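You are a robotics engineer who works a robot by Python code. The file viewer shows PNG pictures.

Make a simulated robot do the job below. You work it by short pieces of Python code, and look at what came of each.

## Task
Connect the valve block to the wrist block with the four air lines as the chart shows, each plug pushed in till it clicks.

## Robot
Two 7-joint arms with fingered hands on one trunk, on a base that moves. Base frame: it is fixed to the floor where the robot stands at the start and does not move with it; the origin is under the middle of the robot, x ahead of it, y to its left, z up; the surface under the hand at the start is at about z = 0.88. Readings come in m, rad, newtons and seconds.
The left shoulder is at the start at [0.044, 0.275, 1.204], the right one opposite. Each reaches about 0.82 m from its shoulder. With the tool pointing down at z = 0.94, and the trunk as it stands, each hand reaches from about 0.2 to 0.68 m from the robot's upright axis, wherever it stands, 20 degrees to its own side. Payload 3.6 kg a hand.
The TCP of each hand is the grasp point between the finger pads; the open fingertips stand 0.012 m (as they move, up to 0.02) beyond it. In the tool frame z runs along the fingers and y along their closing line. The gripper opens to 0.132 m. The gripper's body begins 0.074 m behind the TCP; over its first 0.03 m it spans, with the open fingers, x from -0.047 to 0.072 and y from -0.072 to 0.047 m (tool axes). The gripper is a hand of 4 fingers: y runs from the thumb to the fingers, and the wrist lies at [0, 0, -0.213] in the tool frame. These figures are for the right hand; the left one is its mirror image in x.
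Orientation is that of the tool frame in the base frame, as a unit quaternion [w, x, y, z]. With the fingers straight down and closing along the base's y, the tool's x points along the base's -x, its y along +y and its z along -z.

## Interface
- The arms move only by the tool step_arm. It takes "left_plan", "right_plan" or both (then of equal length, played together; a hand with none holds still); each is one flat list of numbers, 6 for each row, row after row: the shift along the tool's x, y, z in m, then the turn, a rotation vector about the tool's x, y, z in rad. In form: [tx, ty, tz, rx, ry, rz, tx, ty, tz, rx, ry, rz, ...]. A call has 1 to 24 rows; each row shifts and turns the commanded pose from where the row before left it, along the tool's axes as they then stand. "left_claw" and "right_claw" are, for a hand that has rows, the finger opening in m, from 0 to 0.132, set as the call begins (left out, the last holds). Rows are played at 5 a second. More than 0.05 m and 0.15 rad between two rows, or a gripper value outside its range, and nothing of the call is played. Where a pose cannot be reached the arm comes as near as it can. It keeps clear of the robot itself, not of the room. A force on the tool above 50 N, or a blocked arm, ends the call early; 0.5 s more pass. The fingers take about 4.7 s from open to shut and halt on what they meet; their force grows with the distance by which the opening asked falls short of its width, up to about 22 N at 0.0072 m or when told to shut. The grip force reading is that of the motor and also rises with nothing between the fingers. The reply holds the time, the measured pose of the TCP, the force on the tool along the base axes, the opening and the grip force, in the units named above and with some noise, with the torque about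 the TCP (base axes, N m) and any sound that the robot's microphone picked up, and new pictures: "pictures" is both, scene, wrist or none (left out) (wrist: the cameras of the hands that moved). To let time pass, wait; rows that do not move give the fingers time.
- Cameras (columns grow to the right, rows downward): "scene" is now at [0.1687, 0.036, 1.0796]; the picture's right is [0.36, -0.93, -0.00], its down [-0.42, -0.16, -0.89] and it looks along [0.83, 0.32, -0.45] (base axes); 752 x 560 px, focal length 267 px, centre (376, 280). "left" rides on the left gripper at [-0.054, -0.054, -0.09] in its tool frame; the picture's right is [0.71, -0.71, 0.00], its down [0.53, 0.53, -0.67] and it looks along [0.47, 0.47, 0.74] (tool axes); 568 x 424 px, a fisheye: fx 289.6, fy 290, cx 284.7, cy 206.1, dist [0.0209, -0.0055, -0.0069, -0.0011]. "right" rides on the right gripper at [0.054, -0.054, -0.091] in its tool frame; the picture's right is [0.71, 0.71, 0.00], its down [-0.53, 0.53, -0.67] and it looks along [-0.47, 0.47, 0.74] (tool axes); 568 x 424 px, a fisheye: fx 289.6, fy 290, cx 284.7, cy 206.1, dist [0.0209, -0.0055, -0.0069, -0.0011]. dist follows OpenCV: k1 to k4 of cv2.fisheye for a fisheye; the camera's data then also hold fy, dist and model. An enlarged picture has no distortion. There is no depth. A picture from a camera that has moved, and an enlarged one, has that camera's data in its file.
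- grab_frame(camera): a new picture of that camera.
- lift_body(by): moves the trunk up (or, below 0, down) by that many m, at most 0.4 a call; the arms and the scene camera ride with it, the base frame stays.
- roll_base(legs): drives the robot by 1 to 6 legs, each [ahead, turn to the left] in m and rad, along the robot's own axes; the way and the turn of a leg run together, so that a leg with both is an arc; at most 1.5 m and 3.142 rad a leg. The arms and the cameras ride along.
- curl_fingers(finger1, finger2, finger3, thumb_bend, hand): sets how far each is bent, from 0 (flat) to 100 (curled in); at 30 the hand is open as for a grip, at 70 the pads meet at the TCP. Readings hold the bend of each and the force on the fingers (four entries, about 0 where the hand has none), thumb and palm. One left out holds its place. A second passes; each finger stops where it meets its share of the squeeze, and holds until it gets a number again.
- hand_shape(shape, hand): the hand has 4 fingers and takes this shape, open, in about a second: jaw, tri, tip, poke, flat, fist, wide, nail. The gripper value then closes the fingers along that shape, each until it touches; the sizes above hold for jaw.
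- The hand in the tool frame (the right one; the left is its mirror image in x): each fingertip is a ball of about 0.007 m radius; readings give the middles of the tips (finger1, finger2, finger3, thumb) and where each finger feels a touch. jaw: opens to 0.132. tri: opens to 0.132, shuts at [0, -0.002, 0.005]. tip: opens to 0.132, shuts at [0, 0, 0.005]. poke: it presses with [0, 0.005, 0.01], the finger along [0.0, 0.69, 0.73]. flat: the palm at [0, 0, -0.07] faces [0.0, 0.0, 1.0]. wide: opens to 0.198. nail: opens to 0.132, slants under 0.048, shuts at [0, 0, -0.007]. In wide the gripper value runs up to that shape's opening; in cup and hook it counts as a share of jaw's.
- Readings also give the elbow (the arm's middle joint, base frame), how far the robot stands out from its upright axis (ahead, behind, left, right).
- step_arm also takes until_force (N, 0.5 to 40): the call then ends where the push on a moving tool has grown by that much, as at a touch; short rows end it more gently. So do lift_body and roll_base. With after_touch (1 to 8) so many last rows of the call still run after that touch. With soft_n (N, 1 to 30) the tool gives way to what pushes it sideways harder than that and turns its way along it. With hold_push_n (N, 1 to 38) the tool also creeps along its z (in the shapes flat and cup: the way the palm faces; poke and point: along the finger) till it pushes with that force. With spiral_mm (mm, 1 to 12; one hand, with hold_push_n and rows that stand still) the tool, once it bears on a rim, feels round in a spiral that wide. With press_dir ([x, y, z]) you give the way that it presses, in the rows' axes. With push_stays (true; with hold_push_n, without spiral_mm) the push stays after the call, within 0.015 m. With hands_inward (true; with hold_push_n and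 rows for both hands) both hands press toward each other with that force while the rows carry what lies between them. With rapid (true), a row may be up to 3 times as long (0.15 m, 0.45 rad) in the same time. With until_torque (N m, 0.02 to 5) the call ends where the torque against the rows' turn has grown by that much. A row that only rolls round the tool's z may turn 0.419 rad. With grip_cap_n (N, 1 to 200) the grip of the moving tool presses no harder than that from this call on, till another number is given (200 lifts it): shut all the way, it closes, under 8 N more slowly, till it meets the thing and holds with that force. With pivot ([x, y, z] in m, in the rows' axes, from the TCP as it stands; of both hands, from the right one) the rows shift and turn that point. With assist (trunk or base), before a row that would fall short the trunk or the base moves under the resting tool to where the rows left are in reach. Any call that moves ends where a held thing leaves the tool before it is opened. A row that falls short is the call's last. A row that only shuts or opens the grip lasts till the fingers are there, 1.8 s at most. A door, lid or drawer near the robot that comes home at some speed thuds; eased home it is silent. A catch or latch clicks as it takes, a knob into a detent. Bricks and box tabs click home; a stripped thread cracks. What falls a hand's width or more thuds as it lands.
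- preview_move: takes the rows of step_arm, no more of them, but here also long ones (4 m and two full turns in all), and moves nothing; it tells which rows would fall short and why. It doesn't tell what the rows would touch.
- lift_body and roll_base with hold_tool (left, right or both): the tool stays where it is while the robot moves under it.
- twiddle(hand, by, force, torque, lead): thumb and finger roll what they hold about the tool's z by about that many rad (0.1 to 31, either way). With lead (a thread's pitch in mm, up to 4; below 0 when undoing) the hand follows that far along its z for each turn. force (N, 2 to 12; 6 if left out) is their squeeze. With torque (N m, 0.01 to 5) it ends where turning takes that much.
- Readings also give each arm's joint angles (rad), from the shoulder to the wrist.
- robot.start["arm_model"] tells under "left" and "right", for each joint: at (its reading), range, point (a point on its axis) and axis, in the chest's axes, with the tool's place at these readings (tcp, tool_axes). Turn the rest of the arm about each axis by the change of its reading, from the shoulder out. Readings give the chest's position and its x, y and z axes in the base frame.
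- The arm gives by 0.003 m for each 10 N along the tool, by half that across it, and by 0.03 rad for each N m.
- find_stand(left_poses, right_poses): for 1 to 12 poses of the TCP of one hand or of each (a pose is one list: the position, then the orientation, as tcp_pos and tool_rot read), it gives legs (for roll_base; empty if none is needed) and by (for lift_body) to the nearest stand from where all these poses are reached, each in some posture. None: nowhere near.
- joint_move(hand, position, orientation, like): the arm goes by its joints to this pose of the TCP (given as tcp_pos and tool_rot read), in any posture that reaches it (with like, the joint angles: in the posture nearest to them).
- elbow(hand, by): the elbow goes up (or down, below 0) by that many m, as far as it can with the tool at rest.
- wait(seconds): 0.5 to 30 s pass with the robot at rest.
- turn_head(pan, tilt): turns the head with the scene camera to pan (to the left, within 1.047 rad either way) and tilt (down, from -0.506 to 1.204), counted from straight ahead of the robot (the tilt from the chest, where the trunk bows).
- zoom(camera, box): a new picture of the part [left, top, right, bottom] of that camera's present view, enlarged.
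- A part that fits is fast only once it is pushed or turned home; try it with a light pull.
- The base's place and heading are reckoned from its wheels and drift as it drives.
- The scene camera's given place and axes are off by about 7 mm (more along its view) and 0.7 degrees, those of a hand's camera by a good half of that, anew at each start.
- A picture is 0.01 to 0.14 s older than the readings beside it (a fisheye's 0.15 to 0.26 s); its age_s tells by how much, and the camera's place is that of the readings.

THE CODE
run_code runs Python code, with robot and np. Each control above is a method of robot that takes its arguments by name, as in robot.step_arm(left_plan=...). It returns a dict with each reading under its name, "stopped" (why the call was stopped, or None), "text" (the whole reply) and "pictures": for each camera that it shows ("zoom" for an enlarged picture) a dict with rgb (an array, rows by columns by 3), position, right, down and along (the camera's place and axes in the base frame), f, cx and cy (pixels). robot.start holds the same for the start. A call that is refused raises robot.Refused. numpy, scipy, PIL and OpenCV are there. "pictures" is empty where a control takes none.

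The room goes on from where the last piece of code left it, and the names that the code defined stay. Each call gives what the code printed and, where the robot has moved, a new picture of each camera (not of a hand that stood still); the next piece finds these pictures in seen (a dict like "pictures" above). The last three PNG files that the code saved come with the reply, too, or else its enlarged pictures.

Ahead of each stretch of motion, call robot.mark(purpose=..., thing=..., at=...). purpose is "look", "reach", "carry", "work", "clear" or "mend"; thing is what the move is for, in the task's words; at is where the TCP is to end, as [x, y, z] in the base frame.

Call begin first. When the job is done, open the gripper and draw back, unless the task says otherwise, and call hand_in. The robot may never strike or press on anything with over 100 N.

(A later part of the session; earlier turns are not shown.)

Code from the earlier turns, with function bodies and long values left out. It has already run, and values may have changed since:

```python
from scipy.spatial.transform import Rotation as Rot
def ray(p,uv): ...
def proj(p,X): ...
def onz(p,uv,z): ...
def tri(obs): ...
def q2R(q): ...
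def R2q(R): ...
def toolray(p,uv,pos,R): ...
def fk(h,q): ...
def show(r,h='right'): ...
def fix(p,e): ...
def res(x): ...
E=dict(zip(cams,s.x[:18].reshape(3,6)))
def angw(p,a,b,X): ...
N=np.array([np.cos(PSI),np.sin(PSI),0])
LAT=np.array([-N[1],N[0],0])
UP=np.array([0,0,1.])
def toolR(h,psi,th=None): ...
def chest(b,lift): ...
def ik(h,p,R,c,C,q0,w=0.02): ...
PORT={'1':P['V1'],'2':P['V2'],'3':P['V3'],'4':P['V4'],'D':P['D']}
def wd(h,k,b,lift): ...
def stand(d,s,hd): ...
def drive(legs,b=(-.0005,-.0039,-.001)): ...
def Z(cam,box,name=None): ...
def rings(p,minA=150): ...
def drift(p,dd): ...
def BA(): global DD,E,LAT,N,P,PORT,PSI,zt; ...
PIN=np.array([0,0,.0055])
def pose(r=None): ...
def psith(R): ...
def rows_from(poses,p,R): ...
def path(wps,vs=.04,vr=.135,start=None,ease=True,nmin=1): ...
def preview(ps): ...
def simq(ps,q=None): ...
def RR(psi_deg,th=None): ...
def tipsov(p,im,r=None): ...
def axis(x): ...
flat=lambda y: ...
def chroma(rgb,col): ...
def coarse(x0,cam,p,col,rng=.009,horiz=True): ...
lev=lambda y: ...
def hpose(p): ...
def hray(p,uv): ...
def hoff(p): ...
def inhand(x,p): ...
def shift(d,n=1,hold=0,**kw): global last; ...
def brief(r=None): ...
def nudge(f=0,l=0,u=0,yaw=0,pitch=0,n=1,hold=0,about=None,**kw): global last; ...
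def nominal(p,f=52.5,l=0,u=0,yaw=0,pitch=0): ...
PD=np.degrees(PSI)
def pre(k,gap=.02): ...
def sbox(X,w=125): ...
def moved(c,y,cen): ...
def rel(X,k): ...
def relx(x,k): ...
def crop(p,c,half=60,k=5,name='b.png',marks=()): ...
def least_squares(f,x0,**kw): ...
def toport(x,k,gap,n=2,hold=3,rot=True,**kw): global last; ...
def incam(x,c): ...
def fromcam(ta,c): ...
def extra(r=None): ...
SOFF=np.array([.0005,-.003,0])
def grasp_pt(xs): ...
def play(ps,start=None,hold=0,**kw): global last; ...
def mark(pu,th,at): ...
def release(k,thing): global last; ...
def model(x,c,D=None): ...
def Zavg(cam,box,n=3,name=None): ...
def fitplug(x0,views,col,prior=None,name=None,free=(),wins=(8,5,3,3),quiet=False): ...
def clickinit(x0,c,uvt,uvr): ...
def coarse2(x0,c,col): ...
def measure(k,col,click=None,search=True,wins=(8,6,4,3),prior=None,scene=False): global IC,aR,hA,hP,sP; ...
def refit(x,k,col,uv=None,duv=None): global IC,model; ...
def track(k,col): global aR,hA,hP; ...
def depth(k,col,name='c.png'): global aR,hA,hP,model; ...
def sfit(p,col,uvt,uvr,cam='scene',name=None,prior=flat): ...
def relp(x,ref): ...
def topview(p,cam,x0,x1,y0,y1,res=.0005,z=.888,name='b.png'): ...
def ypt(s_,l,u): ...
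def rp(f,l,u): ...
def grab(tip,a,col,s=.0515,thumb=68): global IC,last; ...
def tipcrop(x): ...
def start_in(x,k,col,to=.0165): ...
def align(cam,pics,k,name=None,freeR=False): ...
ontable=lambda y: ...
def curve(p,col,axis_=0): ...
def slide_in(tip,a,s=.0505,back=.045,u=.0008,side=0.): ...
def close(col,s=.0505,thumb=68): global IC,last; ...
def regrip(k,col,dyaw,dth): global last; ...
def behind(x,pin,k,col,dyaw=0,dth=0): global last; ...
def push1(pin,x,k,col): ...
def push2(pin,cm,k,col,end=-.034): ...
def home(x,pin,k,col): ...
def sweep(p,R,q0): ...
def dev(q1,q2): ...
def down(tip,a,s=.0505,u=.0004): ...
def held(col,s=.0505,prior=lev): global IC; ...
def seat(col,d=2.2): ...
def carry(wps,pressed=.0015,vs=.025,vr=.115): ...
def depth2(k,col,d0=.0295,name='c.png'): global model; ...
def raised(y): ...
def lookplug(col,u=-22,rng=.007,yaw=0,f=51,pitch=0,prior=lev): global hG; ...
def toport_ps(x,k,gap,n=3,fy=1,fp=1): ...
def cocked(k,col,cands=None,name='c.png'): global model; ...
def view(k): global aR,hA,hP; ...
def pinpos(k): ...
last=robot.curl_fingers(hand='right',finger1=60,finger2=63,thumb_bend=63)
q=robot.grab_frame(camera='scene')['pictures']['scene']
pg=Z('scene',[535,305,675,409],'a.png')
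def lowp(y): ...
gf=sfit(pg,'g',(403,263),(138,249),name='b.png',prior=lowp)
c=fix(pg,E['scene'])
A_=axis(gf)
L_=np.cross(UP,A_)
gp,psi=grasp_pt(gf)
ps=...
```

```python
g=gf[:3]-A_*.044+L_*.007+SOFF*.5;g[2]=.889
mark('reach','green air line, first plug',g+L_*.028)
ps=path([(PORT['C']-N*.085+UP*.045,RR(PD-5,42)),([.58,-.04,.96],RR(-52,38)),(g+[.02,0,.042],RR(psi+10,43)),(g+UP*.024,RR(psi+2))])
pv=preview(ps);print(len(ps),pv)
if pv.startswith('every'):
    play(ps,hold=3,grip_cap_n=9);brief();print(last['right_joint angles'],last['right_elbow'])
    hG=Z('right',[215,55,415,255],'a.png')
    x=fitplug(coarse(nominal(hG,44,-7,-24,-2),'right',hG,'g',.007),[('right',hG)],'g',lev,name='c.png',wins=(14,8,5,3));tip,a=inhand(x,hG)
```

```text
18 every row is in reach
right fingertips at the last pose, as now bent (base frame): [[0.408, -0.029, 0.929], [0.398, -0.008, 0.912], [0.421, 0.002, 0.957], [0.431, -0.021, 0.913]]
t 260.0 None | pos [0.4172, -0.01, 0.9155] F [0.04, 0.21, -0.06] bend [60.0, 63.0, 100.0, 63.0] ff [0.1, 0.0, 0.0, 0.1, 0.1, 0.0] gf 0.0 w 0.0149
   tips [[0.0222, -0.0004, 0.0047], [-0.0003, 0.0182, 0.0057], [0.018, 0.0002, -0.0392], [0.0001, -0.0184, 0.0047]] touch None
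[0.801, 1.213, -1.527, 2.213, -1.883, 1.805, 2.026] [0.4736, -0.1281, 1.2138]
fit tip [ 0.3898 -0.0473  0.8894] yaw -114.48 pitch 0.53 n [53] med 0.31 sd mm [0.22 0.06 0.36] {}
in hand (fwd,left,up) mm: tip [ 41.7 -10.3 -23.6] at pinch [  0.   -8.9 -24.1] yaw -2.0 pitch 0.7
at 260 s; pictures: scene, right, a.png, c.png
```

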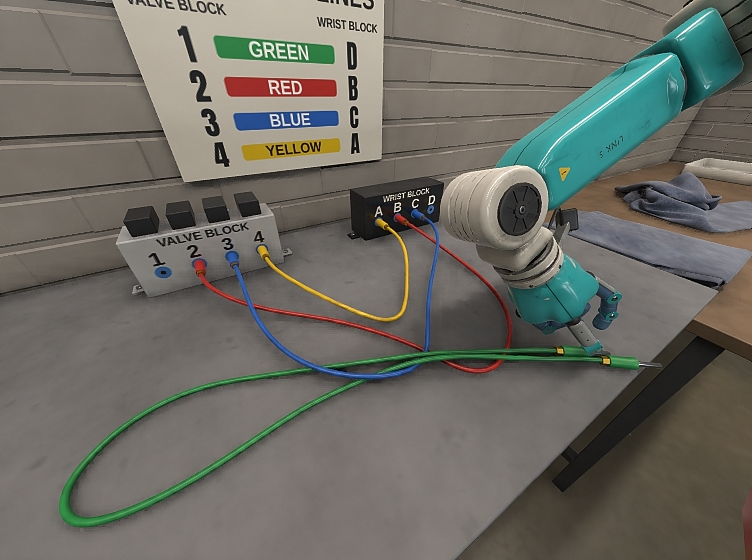

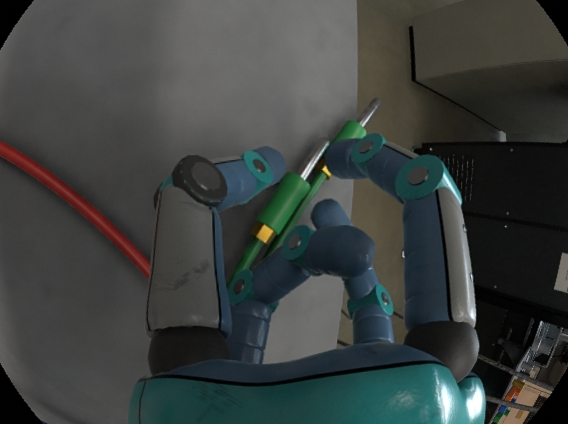

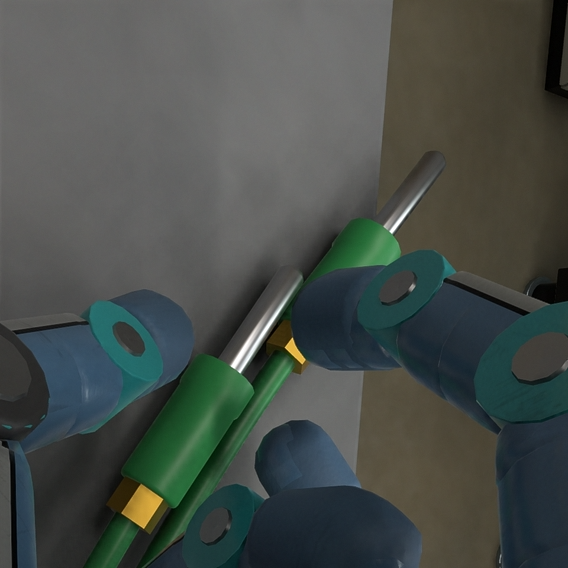

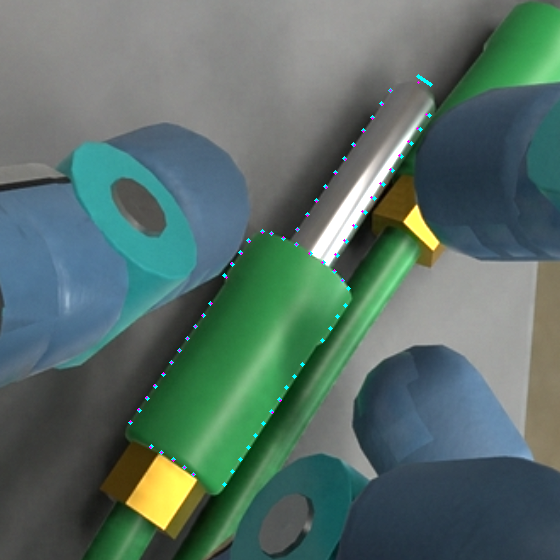

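```python
def local(rows,hold=2,**kw):
    p,R=pose();ps_,th_=psith(R);A=np.array([np.cos(ps_),np.sin(ps_),0]);L=np.cross(UP,A);c=p+R@PIN;ps=[]
    for f,l,u,yw in rows:
        Q=Rot.from_rotvec(UP*np.radians(yw)).as_matrix();ps.append((c+(A*f+L*l+UP*u)*1e-3+Q@(p-c),Q@R))
    return play(ps,hold=hold,**kw)
local([(0,0,-8,0),(0,0,-13.8,0),(0,2.5,-16.5,0),(0,9,-18.5,1),(-1,18,-21,3),(-2,27,-22,5),(-3,35,-22,7),(-4,38,-22,8)],hold=3);brief()
hG=Z('right',[215,55,415,255],'a.png')
x=fitplug(coarse2(nominal(hG,45,-6,-2,3),fix(hG,E['right']),'g'),[('right',hG)],'g',lev,name='c.png',wins=(14,8,5,3));tip,a=inhand(x,hG)
```

```text
t 262.3 None | pos [0.4507, -0.0212, 0.8932] F [0.18, -0.25, -0.02] bend [60.0, 63.0, 100.0, 63.0] ff [0.0, 0.0, 0.0, 0.0, 0.0, 0.0] gf 0.1 w 0.0149
   tips [[0.0222, -0.0004, 0.0047], [-0.0007, 0.0179, 0.0053], [0.018, 0.0002, -0.0392], [0.0001, -0.0184, 0.0047]] touch None
fit tip [ 0.4416 -0.0659  0.8908] yaw -98.69 pitch 0.56 n [30] med 0.14 sd mm [0.25 0.14 0.36] {}
in hand (fwd,left,up) mm: tip [41.2  1.1  0. ] at pinch [ 0.  -3.2 -0.3] yaw 5.9 pitch 0.5
at 262 s; pictures: scene, right, a.png, c.png
```

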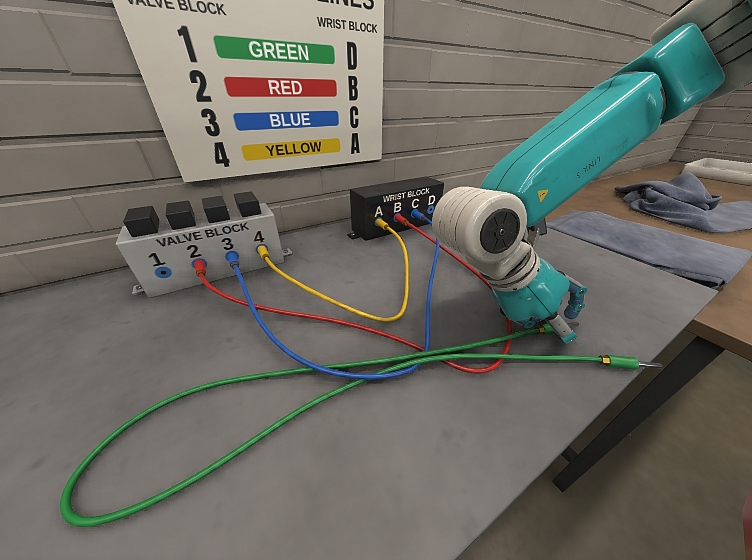

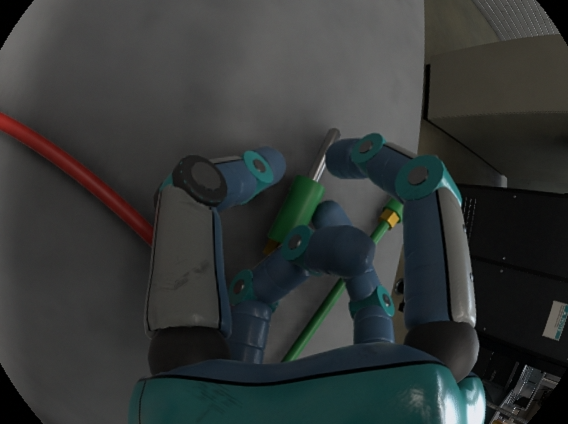

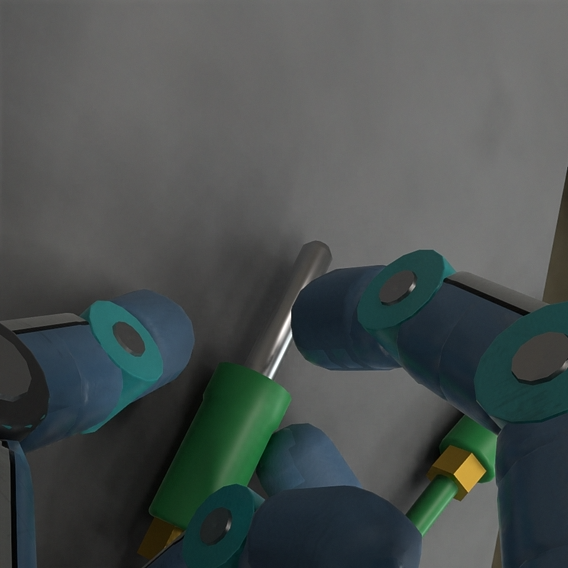

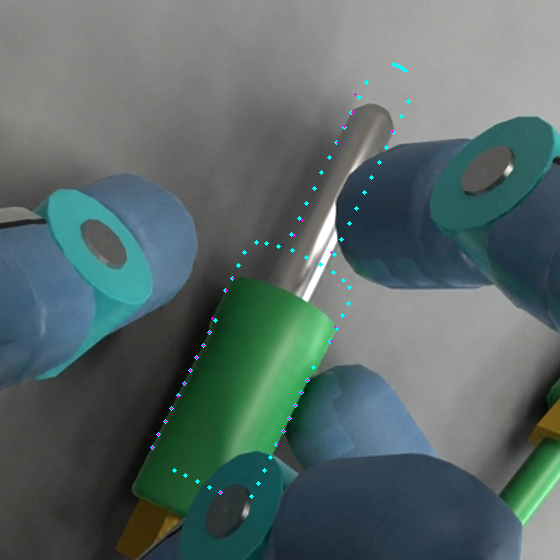

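```python
x=fitplug(coarse2(nominal(hG,37,-1,-1,6),fix(hG,E['right']),'g'),[('right',hG)],'g',lev,name='c.png',wins=(14,8,5,3));tip,a=inhand(x,hG)
g=x[:3]-axis(x)*.05
W1=[([.50,-.01,.925],RR(-75,43)),([.60,.05,.94],RR(-28,42)),([.655,.17,.95],RR(12,42)),([.655,.30,.955],RR(32,42)),([.65,.42,.955],RR(35,42)),([.655,.50,.935],RR(25,40)),(pre('1',.012),RR(PD-2,38))]
ps=path(W1,vs=.02,vr=.09);print(len(ps),preview(ps));simq(ps)
```

```text
fit tip [ 0.4414 -0.0612  0.8895] yaw -98.90 pitch 0.43 n [54] med 0.27 sd mm [0.19 0.06 0.26] {}
in hand (fwd,left,up) mm: tip [36.8 -0.2 -1.2] at pinch [ 0.  -3.9 -1.5] yaw 5.7 pitch 0.4
44 every row is in reach
right fingertips at the last pose, as now bent (base frame): [[0.697, 0.484, 0.938], [0.681, 0.464, 0.924], [0.666, 0.48, 0.97], [0.676, 0.499, 0.924]]
0 [ 0.87  1.18 -1.64  2.12 -2.01  1.76  1.84] e 0.000 0.000 m 0.25 [ 0.49 -0.11  1.22]
3 [ 1.07  1.17 -1.85  2.22 -2.09  1.72  1.74] e 0.000 0.000 m 0.28 [ 0.51 -0.1   1.25]
6 [ 1.22  1.15 -2.01  2.28 -2.22  1.67  1.6 ] e 0.000 0.000 m 0.24 [ 0.52 -0.08  1.27]
9 [ 1.31  1.15 -2.11  2.3  -2.38  1.61  1.43] e 0.000 0.000 m 0.22 [ 0.52 -0.07  1.29]
12 [ 1.38  1.16 -2.19  2.3  -2.54  1.51  1.24] e 0.000 0.000 m 0.22 [ 0.52 -0.07  1.31]
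15 [ 1.42  1.18 -2.21  2.28 -2.7   1.4   1.04] e 0.000 0.000 m 0.16 [ 0.52 -0.07  1.32]
18 [ 1.44  1.19 -2.2   2.25 -2.82  1.25  0.84] e 0.000 0.000 m 0.04 [ 0.52 -0.07  1.32]
21 [ 1.24  1.24 -1.89  2.2  -2.86  1.13  0.46] e 0.000 0.004 m 0.00 [ 0.51 -0.1   1.29]
24 [ 1.16  1.18 -1.72  2.15 -2.85  1.03  0.22] e 0.000 0.000 m 0.01 [ 0.51 -0.09  1.27]
27 [ 1.14  1.08 -1.63  2.08 -2.79  0.97  0.04] e 0.000 0.000 m 0.07 [ 0.53 -0.06  1.25]
30 [ 1.15  0.93 -1.58  1.98 -2.73  0.99 -0.05] e 0.000 0.000 m 0.13 [ 0.54 -0.02  1.24]
33 [ 1.21  0.76 -1.57  1.85 -2.68  1.02 -0.07] e 0.000 0.000 m 0.18 [0.55 0.03 1.23]
36 [ 1.28  0.57 -1.6   1.68 -2.61  1.02 -0.04] e 0.000 0.000 m 0.25 [0.55 0.1  1.23]
39 [ 1.33  0.33 -1.62  1.37 -2.51  1.07  0.02] e 0.000 0.000 m 0.36 [0.53 0.17 1.22]
42 [ 1.31  0.23 -1.59  1.19 -2.44  1.18  0.12] e 0.000 0.000 m 0.42 [0.52 0.2  1.21]
43 [ 1.31  0.22 -1.58  1.17 -2.43  1.2   0.14] e 0.000 0.000 m 0.43 [0.52 0.2  1.2 ]
at 262 s; pictures: scene, c.png
```

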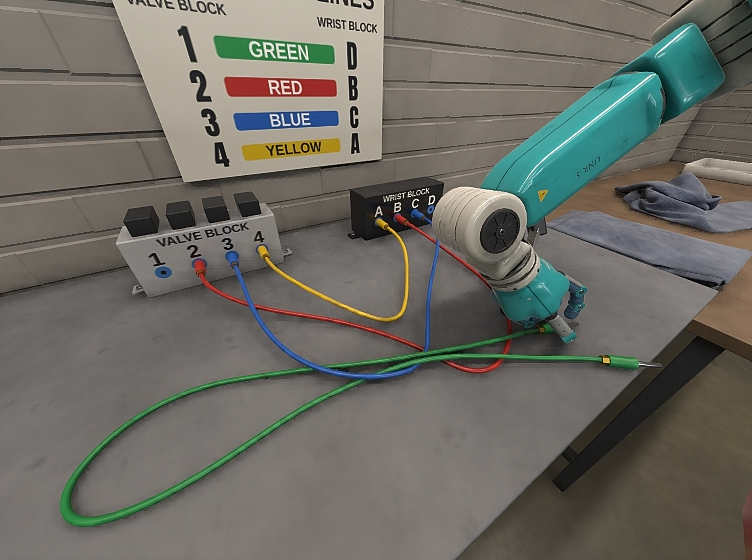

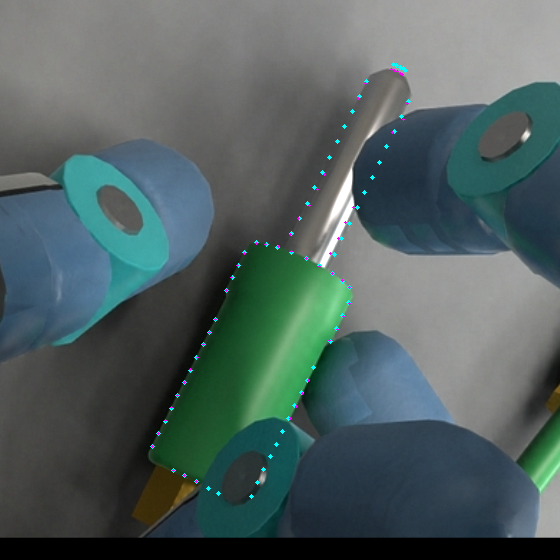

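```python
at=tip-a*.052;print(at)
local([(at[0]*500,at[1]*800,0,3),(at[0]*1e3,at[1]*1e3,at[2]*1e3+.6,5.7)],hold=2);brief()
last=robot.curl_fingers(hand='right',finger2=74,thumb_bend=68)
last=robot.wait(seconds=.7);brief();held('g')
```

```text
[-0.015  -0.0054 -0.0016]
t 263.2 None | pos [0.4507, -0.0065, 0.8939] F [0.3, 0.28, -0.24] bend [60.0, 63.0, 100.0, 63.0] ff [0.1, 0.1, 0.1, 0.0, 0.0, 0.0] gf 0.1 w 0.0149
   tips [[0.0222, -0.0004, 0.0047], [-0.0007, 0.0179, 0.0053], [0.018, 0.0002, -0.0392], [0.0001, -0.0184, 0.0047]] touch None
t 265.2 None | pos [0.4507, -0.0064, 0.8939] F [-0.12, 0.18, 0.24] bend [60.0, 64.0, 100.0, 68.0] ff [0.0, 2.7, 0.0, 0.0, 2.6, 0.0] gf 2.6 w 0.01
   tips [[0.0222, -0.0004, 0.0047], [0.0006, 0.0147, 0.0078], [0.018, 0.0002, -0.0392], [-0.0004, -0.0095, 0.0053]] touch [None, [-0.0008, 0.0107, 0.007], None, [0.0002, -0.0039, 0.0064]]
fit tip [ 0.4436 -0.0601  0.8892] yaw -94.27 pitch 0.58 n [46] med 0.21 sd mm [0.12 0.08 0.18] {}
in hand (fwd,left,up) mm: tip [51.8  2.3  0.8] at pinch [ 0.  -2.1 -0.1] yaw 4.8 pitch 1.0
at 265 s; pictures: scene, right, a.png, c.png
```

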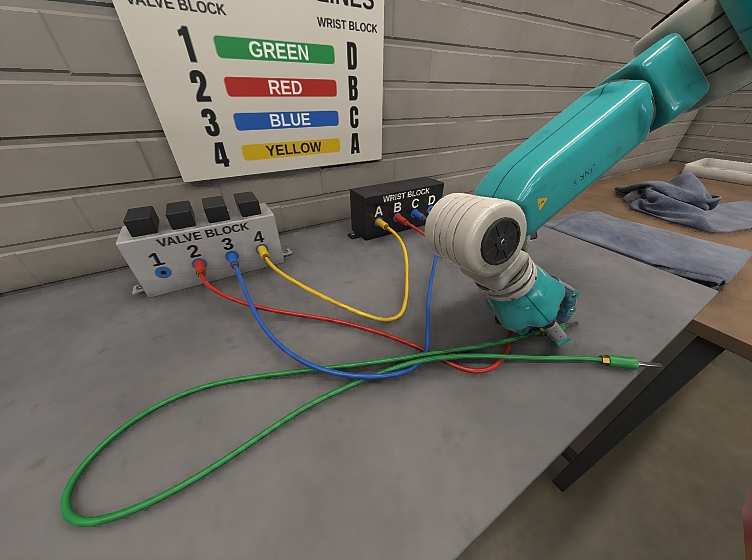

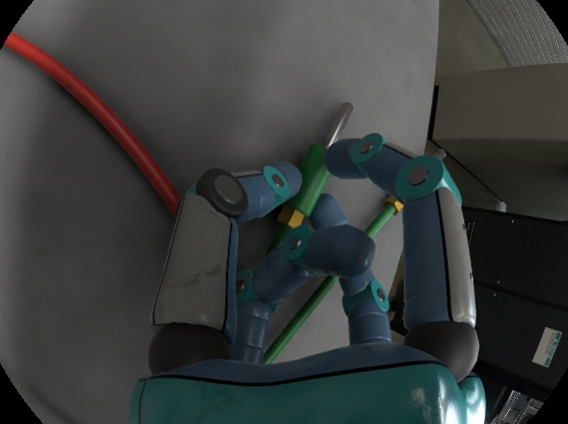

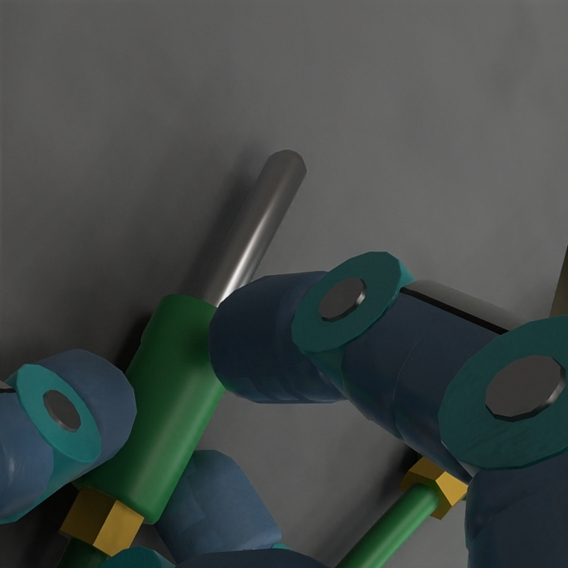

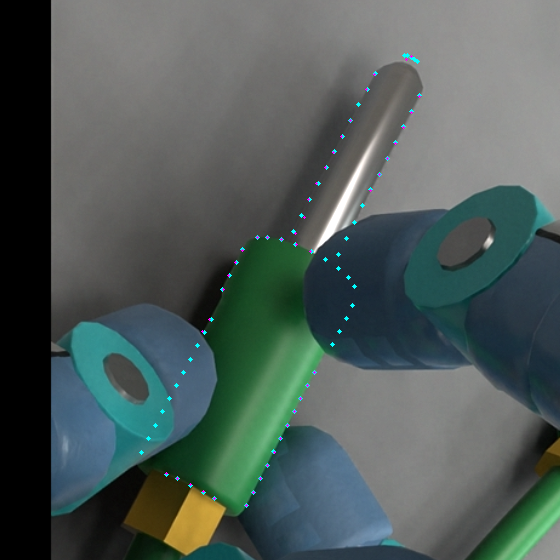

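```python
last=robot.curl_fingers(hand='right',finger2=74,thumb_bend=68);brief();held('g')
ff=last['right_finger forces']
if 2.4<ff[1]<6:
    mark('carry','green air line plug to valve port 1',pre('1',.012))
    p_,R_=pose();ps=[(p_+UP*.004,R_)]+path([([.46,-.008,.908],RR(-92,43)),([.51,-.003,.925],RR(-72,42)),([.60,.06,.935],RR(-28,41)),([.65,.17,.945],RR(12,41)),([.655,.27,.95],RR(28,41))],vs=.022,vr=.1,start=(p_+UP*.004,R_))
    pv=preview(ps);print(len(ps),pv)
    if pv.startswith('every'):
        play(ps,hold=1);brief();print(last['right_joint angles'],last['right_elbow'])
        if not last['stopped']:held('g',prior=None)
```

```text
t 266.2 None | pos [0.4508, -0.0065, 0.8938] F [-0.15, -0.07, 0.42] bend [60.0, 67.0, 100.0, 67.0] ff [0.0, 2.4, 0.0, 0.0, 2.3, 0.1] gf 2.5 w 0.0113
   tips [[0.0222, -0.0004, 0.0047], [-0.0001, 0.0115, 0.0049], [0.018, 0.0002, -0.0392], [0.0001, -0.013, 0.0063]] touch [None, [-0.0016, 0.0066, 0.0054], None, [0.0, -0.0086, 0.0058]]
fit tip [ 0.4412 -0.0602  0.8888] yaw -100.72 pitch 0.52 n [42] med 0.18 sd mm [0.12 0.08 0.19] {}
in hand (fwd,left,up) mm: tip [52.2 -0.2  0.4] at pinch [ 0.   1.3 -0.4] yaw -1.7 pitch 0.9
at 266 s; pictures: scene, a.png, c.png
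```

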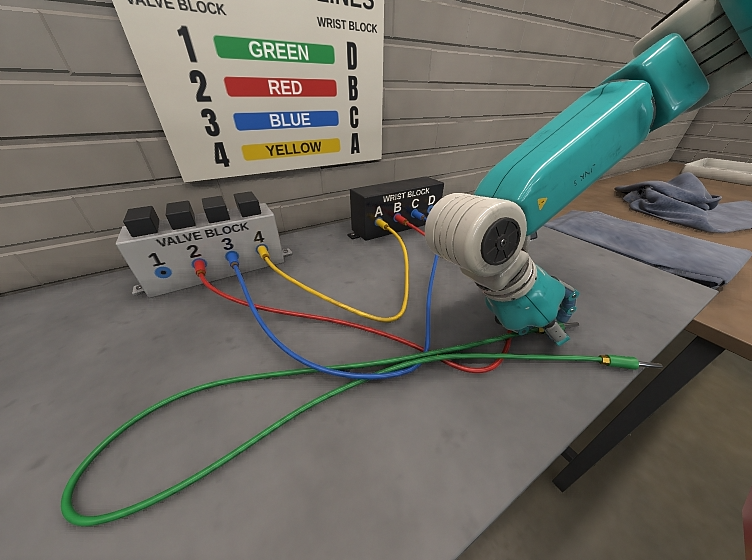

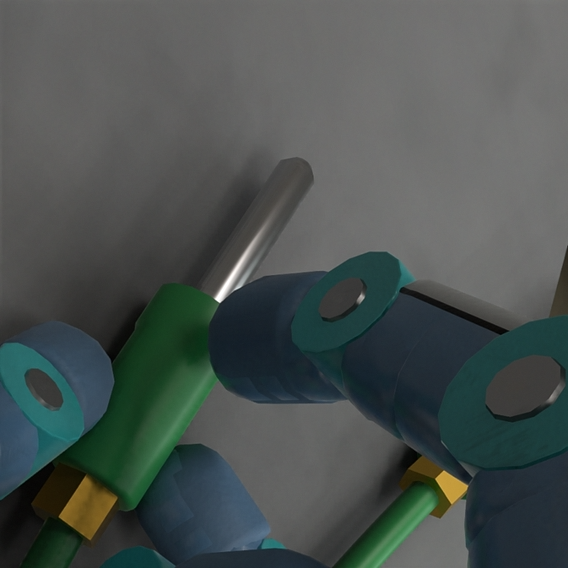

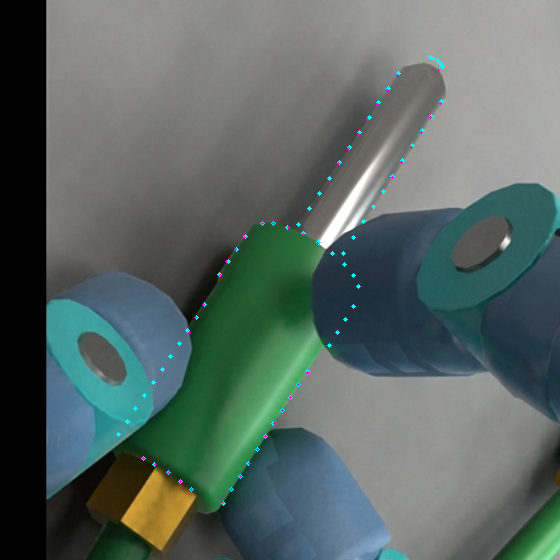

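```python
last=robot.curl_fingers(hand='right',thumb_bend=70);brief();held('g')
ff=last['right_finger forces'];t_=np.array(last['right_fingertips'])
def go1():
    mark('carry','green air line plug to valve port 1',pre('1',.012))
    p_,R_=pose();ps=[(p_+UP*.004,R_)]+path([([.46,-.008,.908],RR(-92,43)),([.51,-.003,.925],RR(-72,42)),([.60,.06,.935],RR(-28,41)),([.65,.17,.945],RR(12,41)),([.655,.27,.95],RR(28,41))],vs=.022,vr=.1,start=(p_+UP*.004,R_))
    pv=preview(ps);print(len(ps),pv)
    if pv.startswith('every'):
        play(ps,hold=1);brief();print(last['right_joint angles'],last['right_elbow'])
        if not last['stopped']:held('g',prior=None)
if 2.8<ff[1]<5.5 and abs(t_[1,2]-t_[3,2])<.003 and abs(t_[1,1]+t_[3,1])<.007:go1()
```

```text
t 267.1 None | pos [0.4511, -0.0062, 0.8944] F [0.26, -0.03, 1.14] bend [60.0, 67.0, 100.0, 70.0] ff [0.1, 4.7, 0.0, 0.0, 5.6, 0.1] gf 5.2 w 0.0109
   tips [[0.0222, -0.0004, 0.0047], [0.0001, 0.0124, 0.0054], [0.018, 0.0002, -0.0392], [-0.0003, -0.0108, 0.0083]] touch [None, [0.0003, 0.0067, 0.0064], None, [-0.0012, -0.0081, 0.0087]]
fit tip [ 0.4371 -0.0595  0.8891] yaw -105.00 pitch 0.41 n [47] med 0.26 sd mm [0.12 0.09 0.2 ] {}
in hand (fwd,left,up) mm: tip [52.3 -4.5 -0.1] at pinch [ 0.   0.9 -1. ] yaw -5.9 pitch 0.9
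26 every row is in reach
right fingertips at the last pose, as now bent (base frame): [[0.668, 0.279, 0.963], [0.659, 0.26, 0.948], [0.64, 0.264, 0.993], [0.65, 0.281, 0.946]]
t 273.0 None | pos [0.6507, 0.268, 0.9518] F [1.0, 0.2, -0.1] bend [60.0, 66.0, 100.0, 70.0] ff [0.1, 4.4, 0.0, 0.1, 4.0, 0.0] gf 3.9 w 0.0105
   tips [[0.0222, -0.0004, 0.0047], [0.0, 0.0128, 0.0054], [0.018, 0.0002, -0.0392], [-0.0004, -0.0105, 0.0073]] touch [None, [0.0, 0.0077, 0.0067], None, [-0.0005, -0.0063, 0.0078]]
[1.306, 1.031, -1.833, 2.059, -2.78, 0.941, 0.188] [0.541, -0.0355, 1.2805]
fit tip [0.7022 0.2925 0.9467] yaw 25.63 pitch 0.14 n [51] med 0.21 sd mm [0.12 0.06 0.14] {}
in hand (fwd,left,up) mm: tip [52.5 -2.3  2.6] at pinch [ 0.  -0.2 -0.7] yaw -2.3 pitch 3.7
at 273 s; pictures: scene, right, a.png, c.png
```

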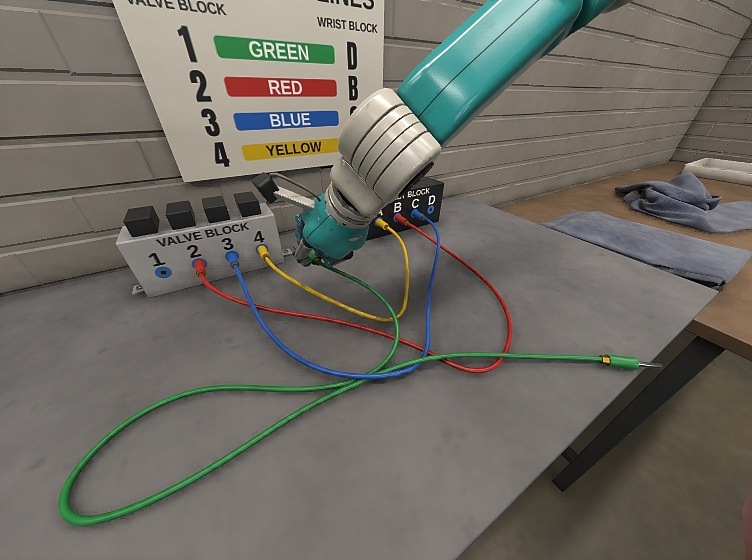

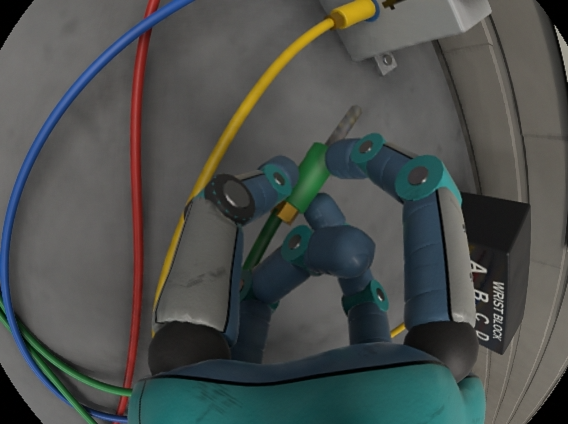

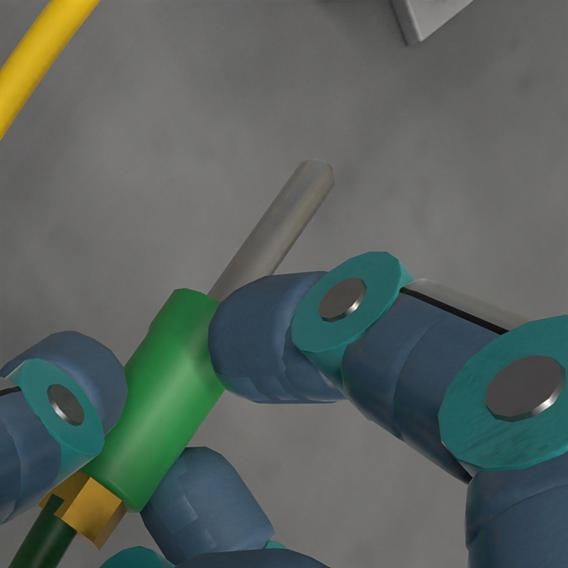

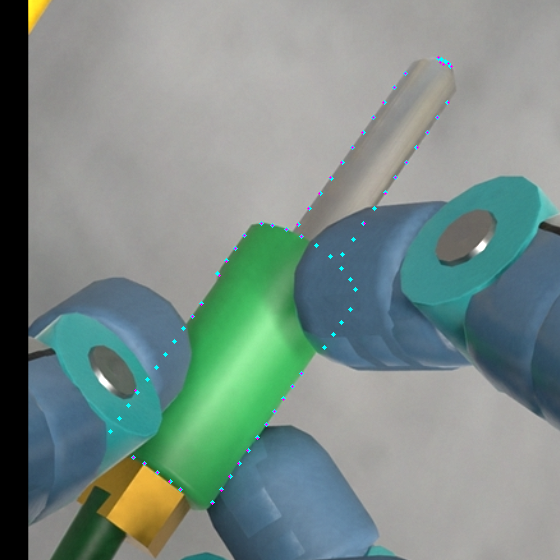

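```python
ps=path([([.655,.40,.955],RR(33,41)),([.662,.50,.94],RR(24,40)),(pre('1',.012)+LAT*.001,RR(PD-1,39))],vs=.02,vr=.09)
pv=preview(ps);print(len(ps),pv)
if pv.startswith('every'):
    play(ps,hold=3);brief();print(last['right_joint angles'],last['right_elbow'])
    if not last['stopped']:x=measure('1','g');tipcrop(x)
```

```text
16 every row is in reach
right fingertips at the last pose, as now bent (base frame): [[0.694, 0.488, 0.936], [0.678, 0.472, 0.921], [0.662, 0.483, 0.967], [0.676, 0.495, 0.919]]
t 276.9 None | pos [0.6722, 0.4827, 0.9257] F [0.26, 0.01, -0.27] bend [60.0, 66.0, 100.0, 70.0] ff [0.0, 4.0, 0.0, 0.0, 4.0, 0.0] gf 4.2 w 0.0104
   tips [[0.0222, -0.0004, 0.0047], [0.0, 0.0129, 0.0059], [0.018, 0.0002, -0.0392], [-0.0003, -0.0094, 0.007]] touch [None, [-0.0004, 0.0074, 0.0074], None, [-0.0018, -0.0056, 0.008]]
[1.377, 0.229, -1.7, 1.199, -2.389, 1.145, 0.225] [0.5188, 0.2036, 1.2188]
align right [ 2.53 -0.11 -1.11] [ 0.18 -0.08 -0.25] n [87] med 0.01
fit tip [0.7306 0.4922 0.9179] yaw 8.61 pitch -1.71 n [50] med 0.19 sd mm [0.1  0.07 0.14] {}
  rel port (fwd,left,up) mm [-10.83   0.32  -3.82] yaw -1.2 pitch -1.7
in hand (fwd,left,up) mm: tip [52.4 -0.3  2.2] at pinch [ 0.  -0.2 -0.5] yaw -0.1 pitch 2.9
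at 277 s; pictures: scene, right, a.png, c.png, b.png
```

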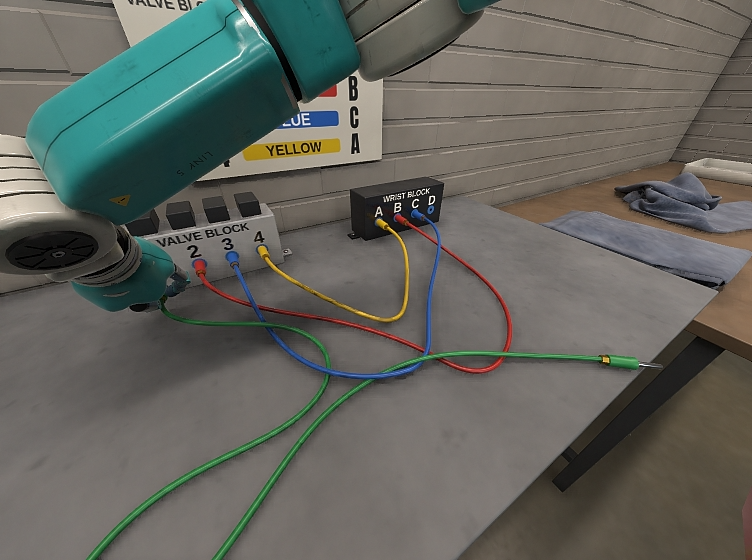

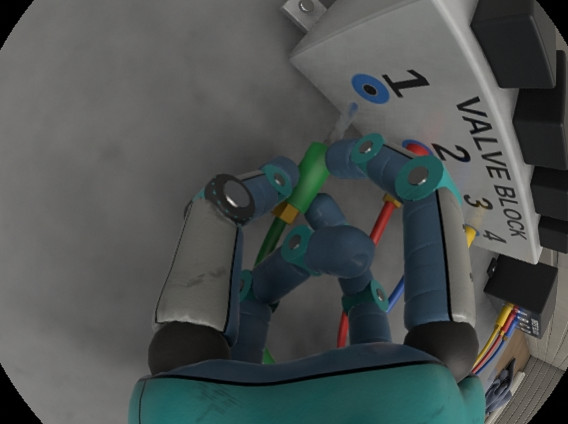

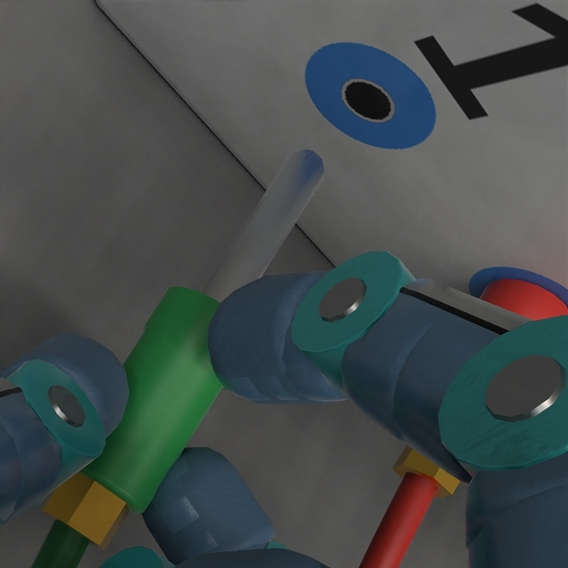

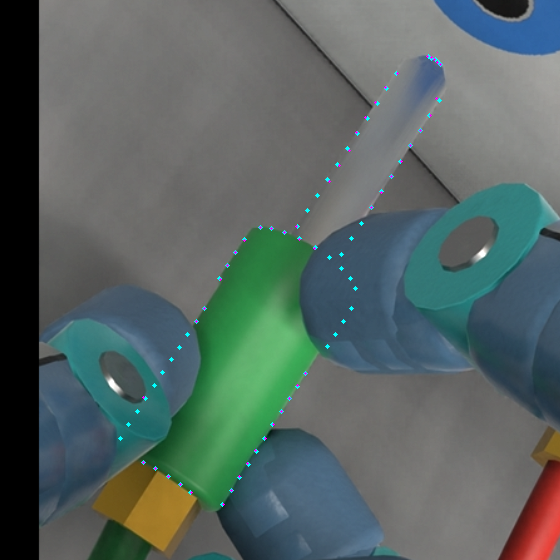

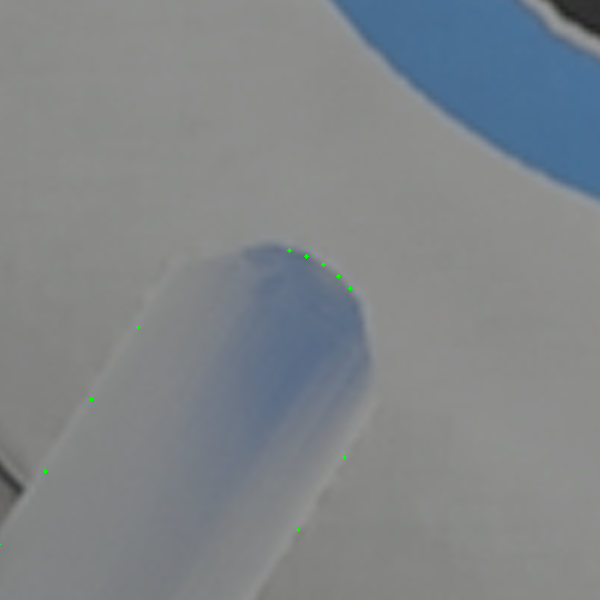

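```python
mark('work','green air line plug into valve port 1',PORT['1']-N*.046)
x=refit(x,'1','g',duv=np.array([.4,-.6]))
toport(x,'1',.003,n=3);brief();x=track('1','g')
```

```text
fit tip [0.7307 0.4922 0.918 ] yaw 8.77 pitch -1.42 n [46] med 0.20 sd mm [0.1  0.06 0.13] {}
  rel port (fwd,left,up) mm [-10.75   0.36  -3.75] yaw -1.1 pitch -1.4
in hand (fwd,left,up) mm: tip [52.5 -0.2  2.3] at pinch [ 0.  -0.3 -0.7] yaw 0.0 pitch 3.2
t 278.2 None | pos [0.6816, 0.4837, 0.9272] F [0.27, -0.03, -0.17] bend [60.0, 66.0, 100.0, 70.0] ff [0.0, 4.1, 0.0, 0.0, 3.9, 0.0] gf 4.0 w 0.0104
   tips [[0.0222, -0.0004, 0.0047], [0.0, 0.0129, 0.0059], [0.018, 0.0002, -0.0392], [-0.0003, -0.0094, 0.007]] touch [None, [-0.0003, 0.0075, 0.0069], None, [0.001, -0.0045, 0.0078]]
align right [ 0.74  0.01 -1.29] [ 0.09 -0.08 -0.15] n [59] med 0.02
fit tip [0.7394 0.4945 0.9213] yaw 10.36 pitch -0.38 n [44] med 0.24 sd mm [0.1  0.06 0.13] {}
  rel port (fwd,left,up) mm [-1.7   1.14 -0.39] yaw 0.5 pitch -0.4
in hand (fwd,left,up) mm: tip [52.5  0.1  2.1] at pinch [ 0.  -0.4 -0.7] yaw 0.5 pitch 3.0
at 278 s; pictures: scene, right, a.png, c.png, b.png
```

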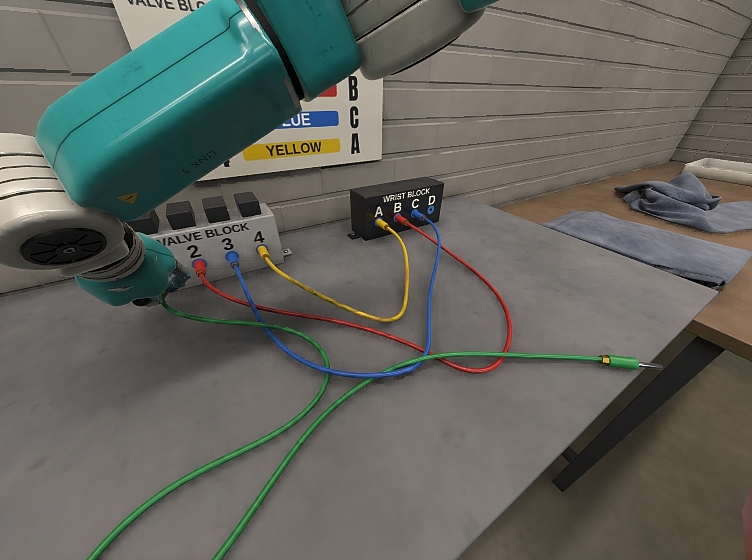

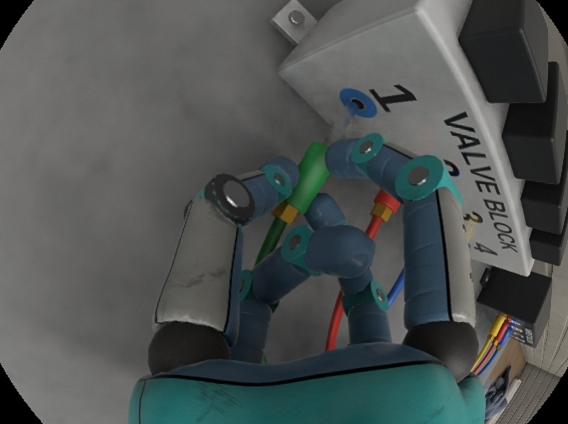

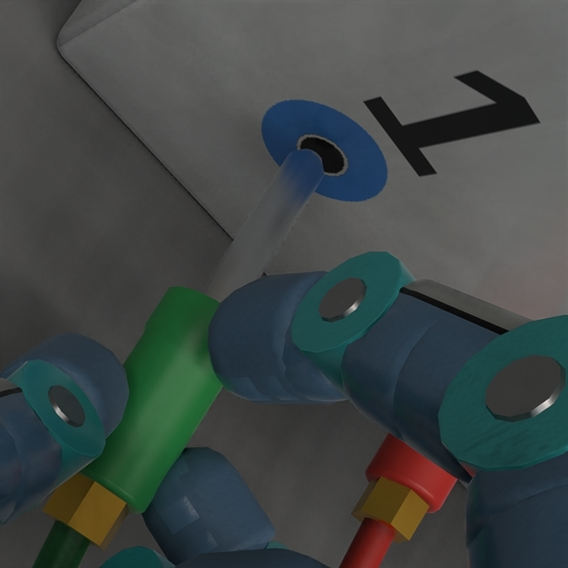

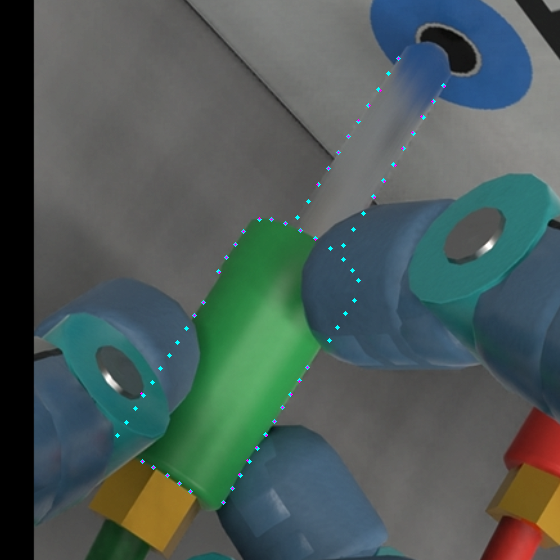

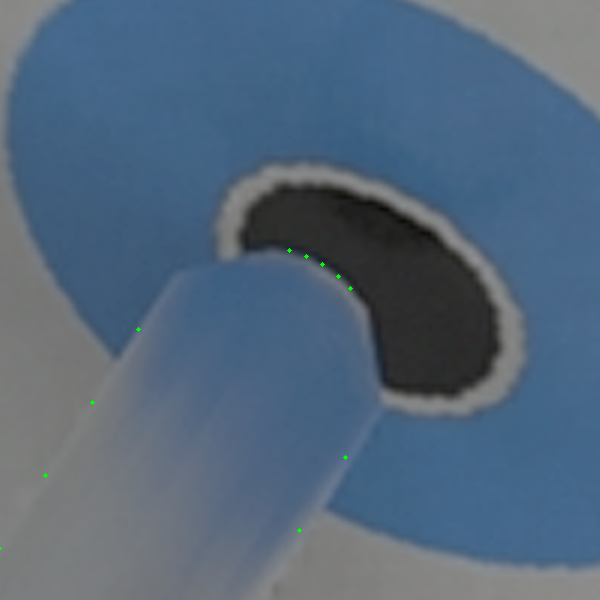

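```python
x=refit(x,'1','g',duv=np.array([-.4,.6]))
x,pin=start_in(x,'1','g',to=.015)
```

```text
fit tip [0.7394 0.4945 0.9212] yaw 10.25 pitch -0.57 n [44] med 0.26 sd mm [0.1  0.06 0.13] {}
  rel port (fwd,left,up) mm [-1.73  1.07 -0.52] yaw 0.4 pitch -0.6
in hand (fwd,left,up) mm: tip [52.5 -0.   1.9] at pinch [ 0.  -0.3 -0.7] yaw 0.4 pitch 2.8
t 280.1 None | pos [0.6957, 0.4871, 0.9291] F [-3.5, -0.7, -0.2] bend [60.0, 66.0, 100.0, 70.0] ff [0.0, 4.3, 0.0, 0.0, 4.0, 0.0] gf 4.2 w 0.0106
   tips [[0.0222, -0.0004, 0.0047], [0.0, 0.0129, 0.0059], [0.018, 0.0002, -0.0392], [-0.0003, -0.0094, 0.007]] touch [None, [-0.0009, 0.0086, 0.0074], None, [-0.0015, -0.0061, 0.0074]]
went 0.014473621083672774
align right [ 1.67  0.05 -0.39] [ 0.09 -0.06 -0.18] n [58] med 0.02
fit tip [0.7521 0.4957 0.9217] yaw 11.06 pitch -0.68 n [29] med 0.26 sd mm [0.1  0.12 0.12] {}
  rel port (fwd,left,up) mm [10.98  0.11 -0.04] yaw 1.2 pitch -0.7
  pinch rel port [-40.64   0.07   2.4 ] psi,th [ 0.1 40.7]
at 280 s; pictures: scene, right, b.png, a.png, c.png
```

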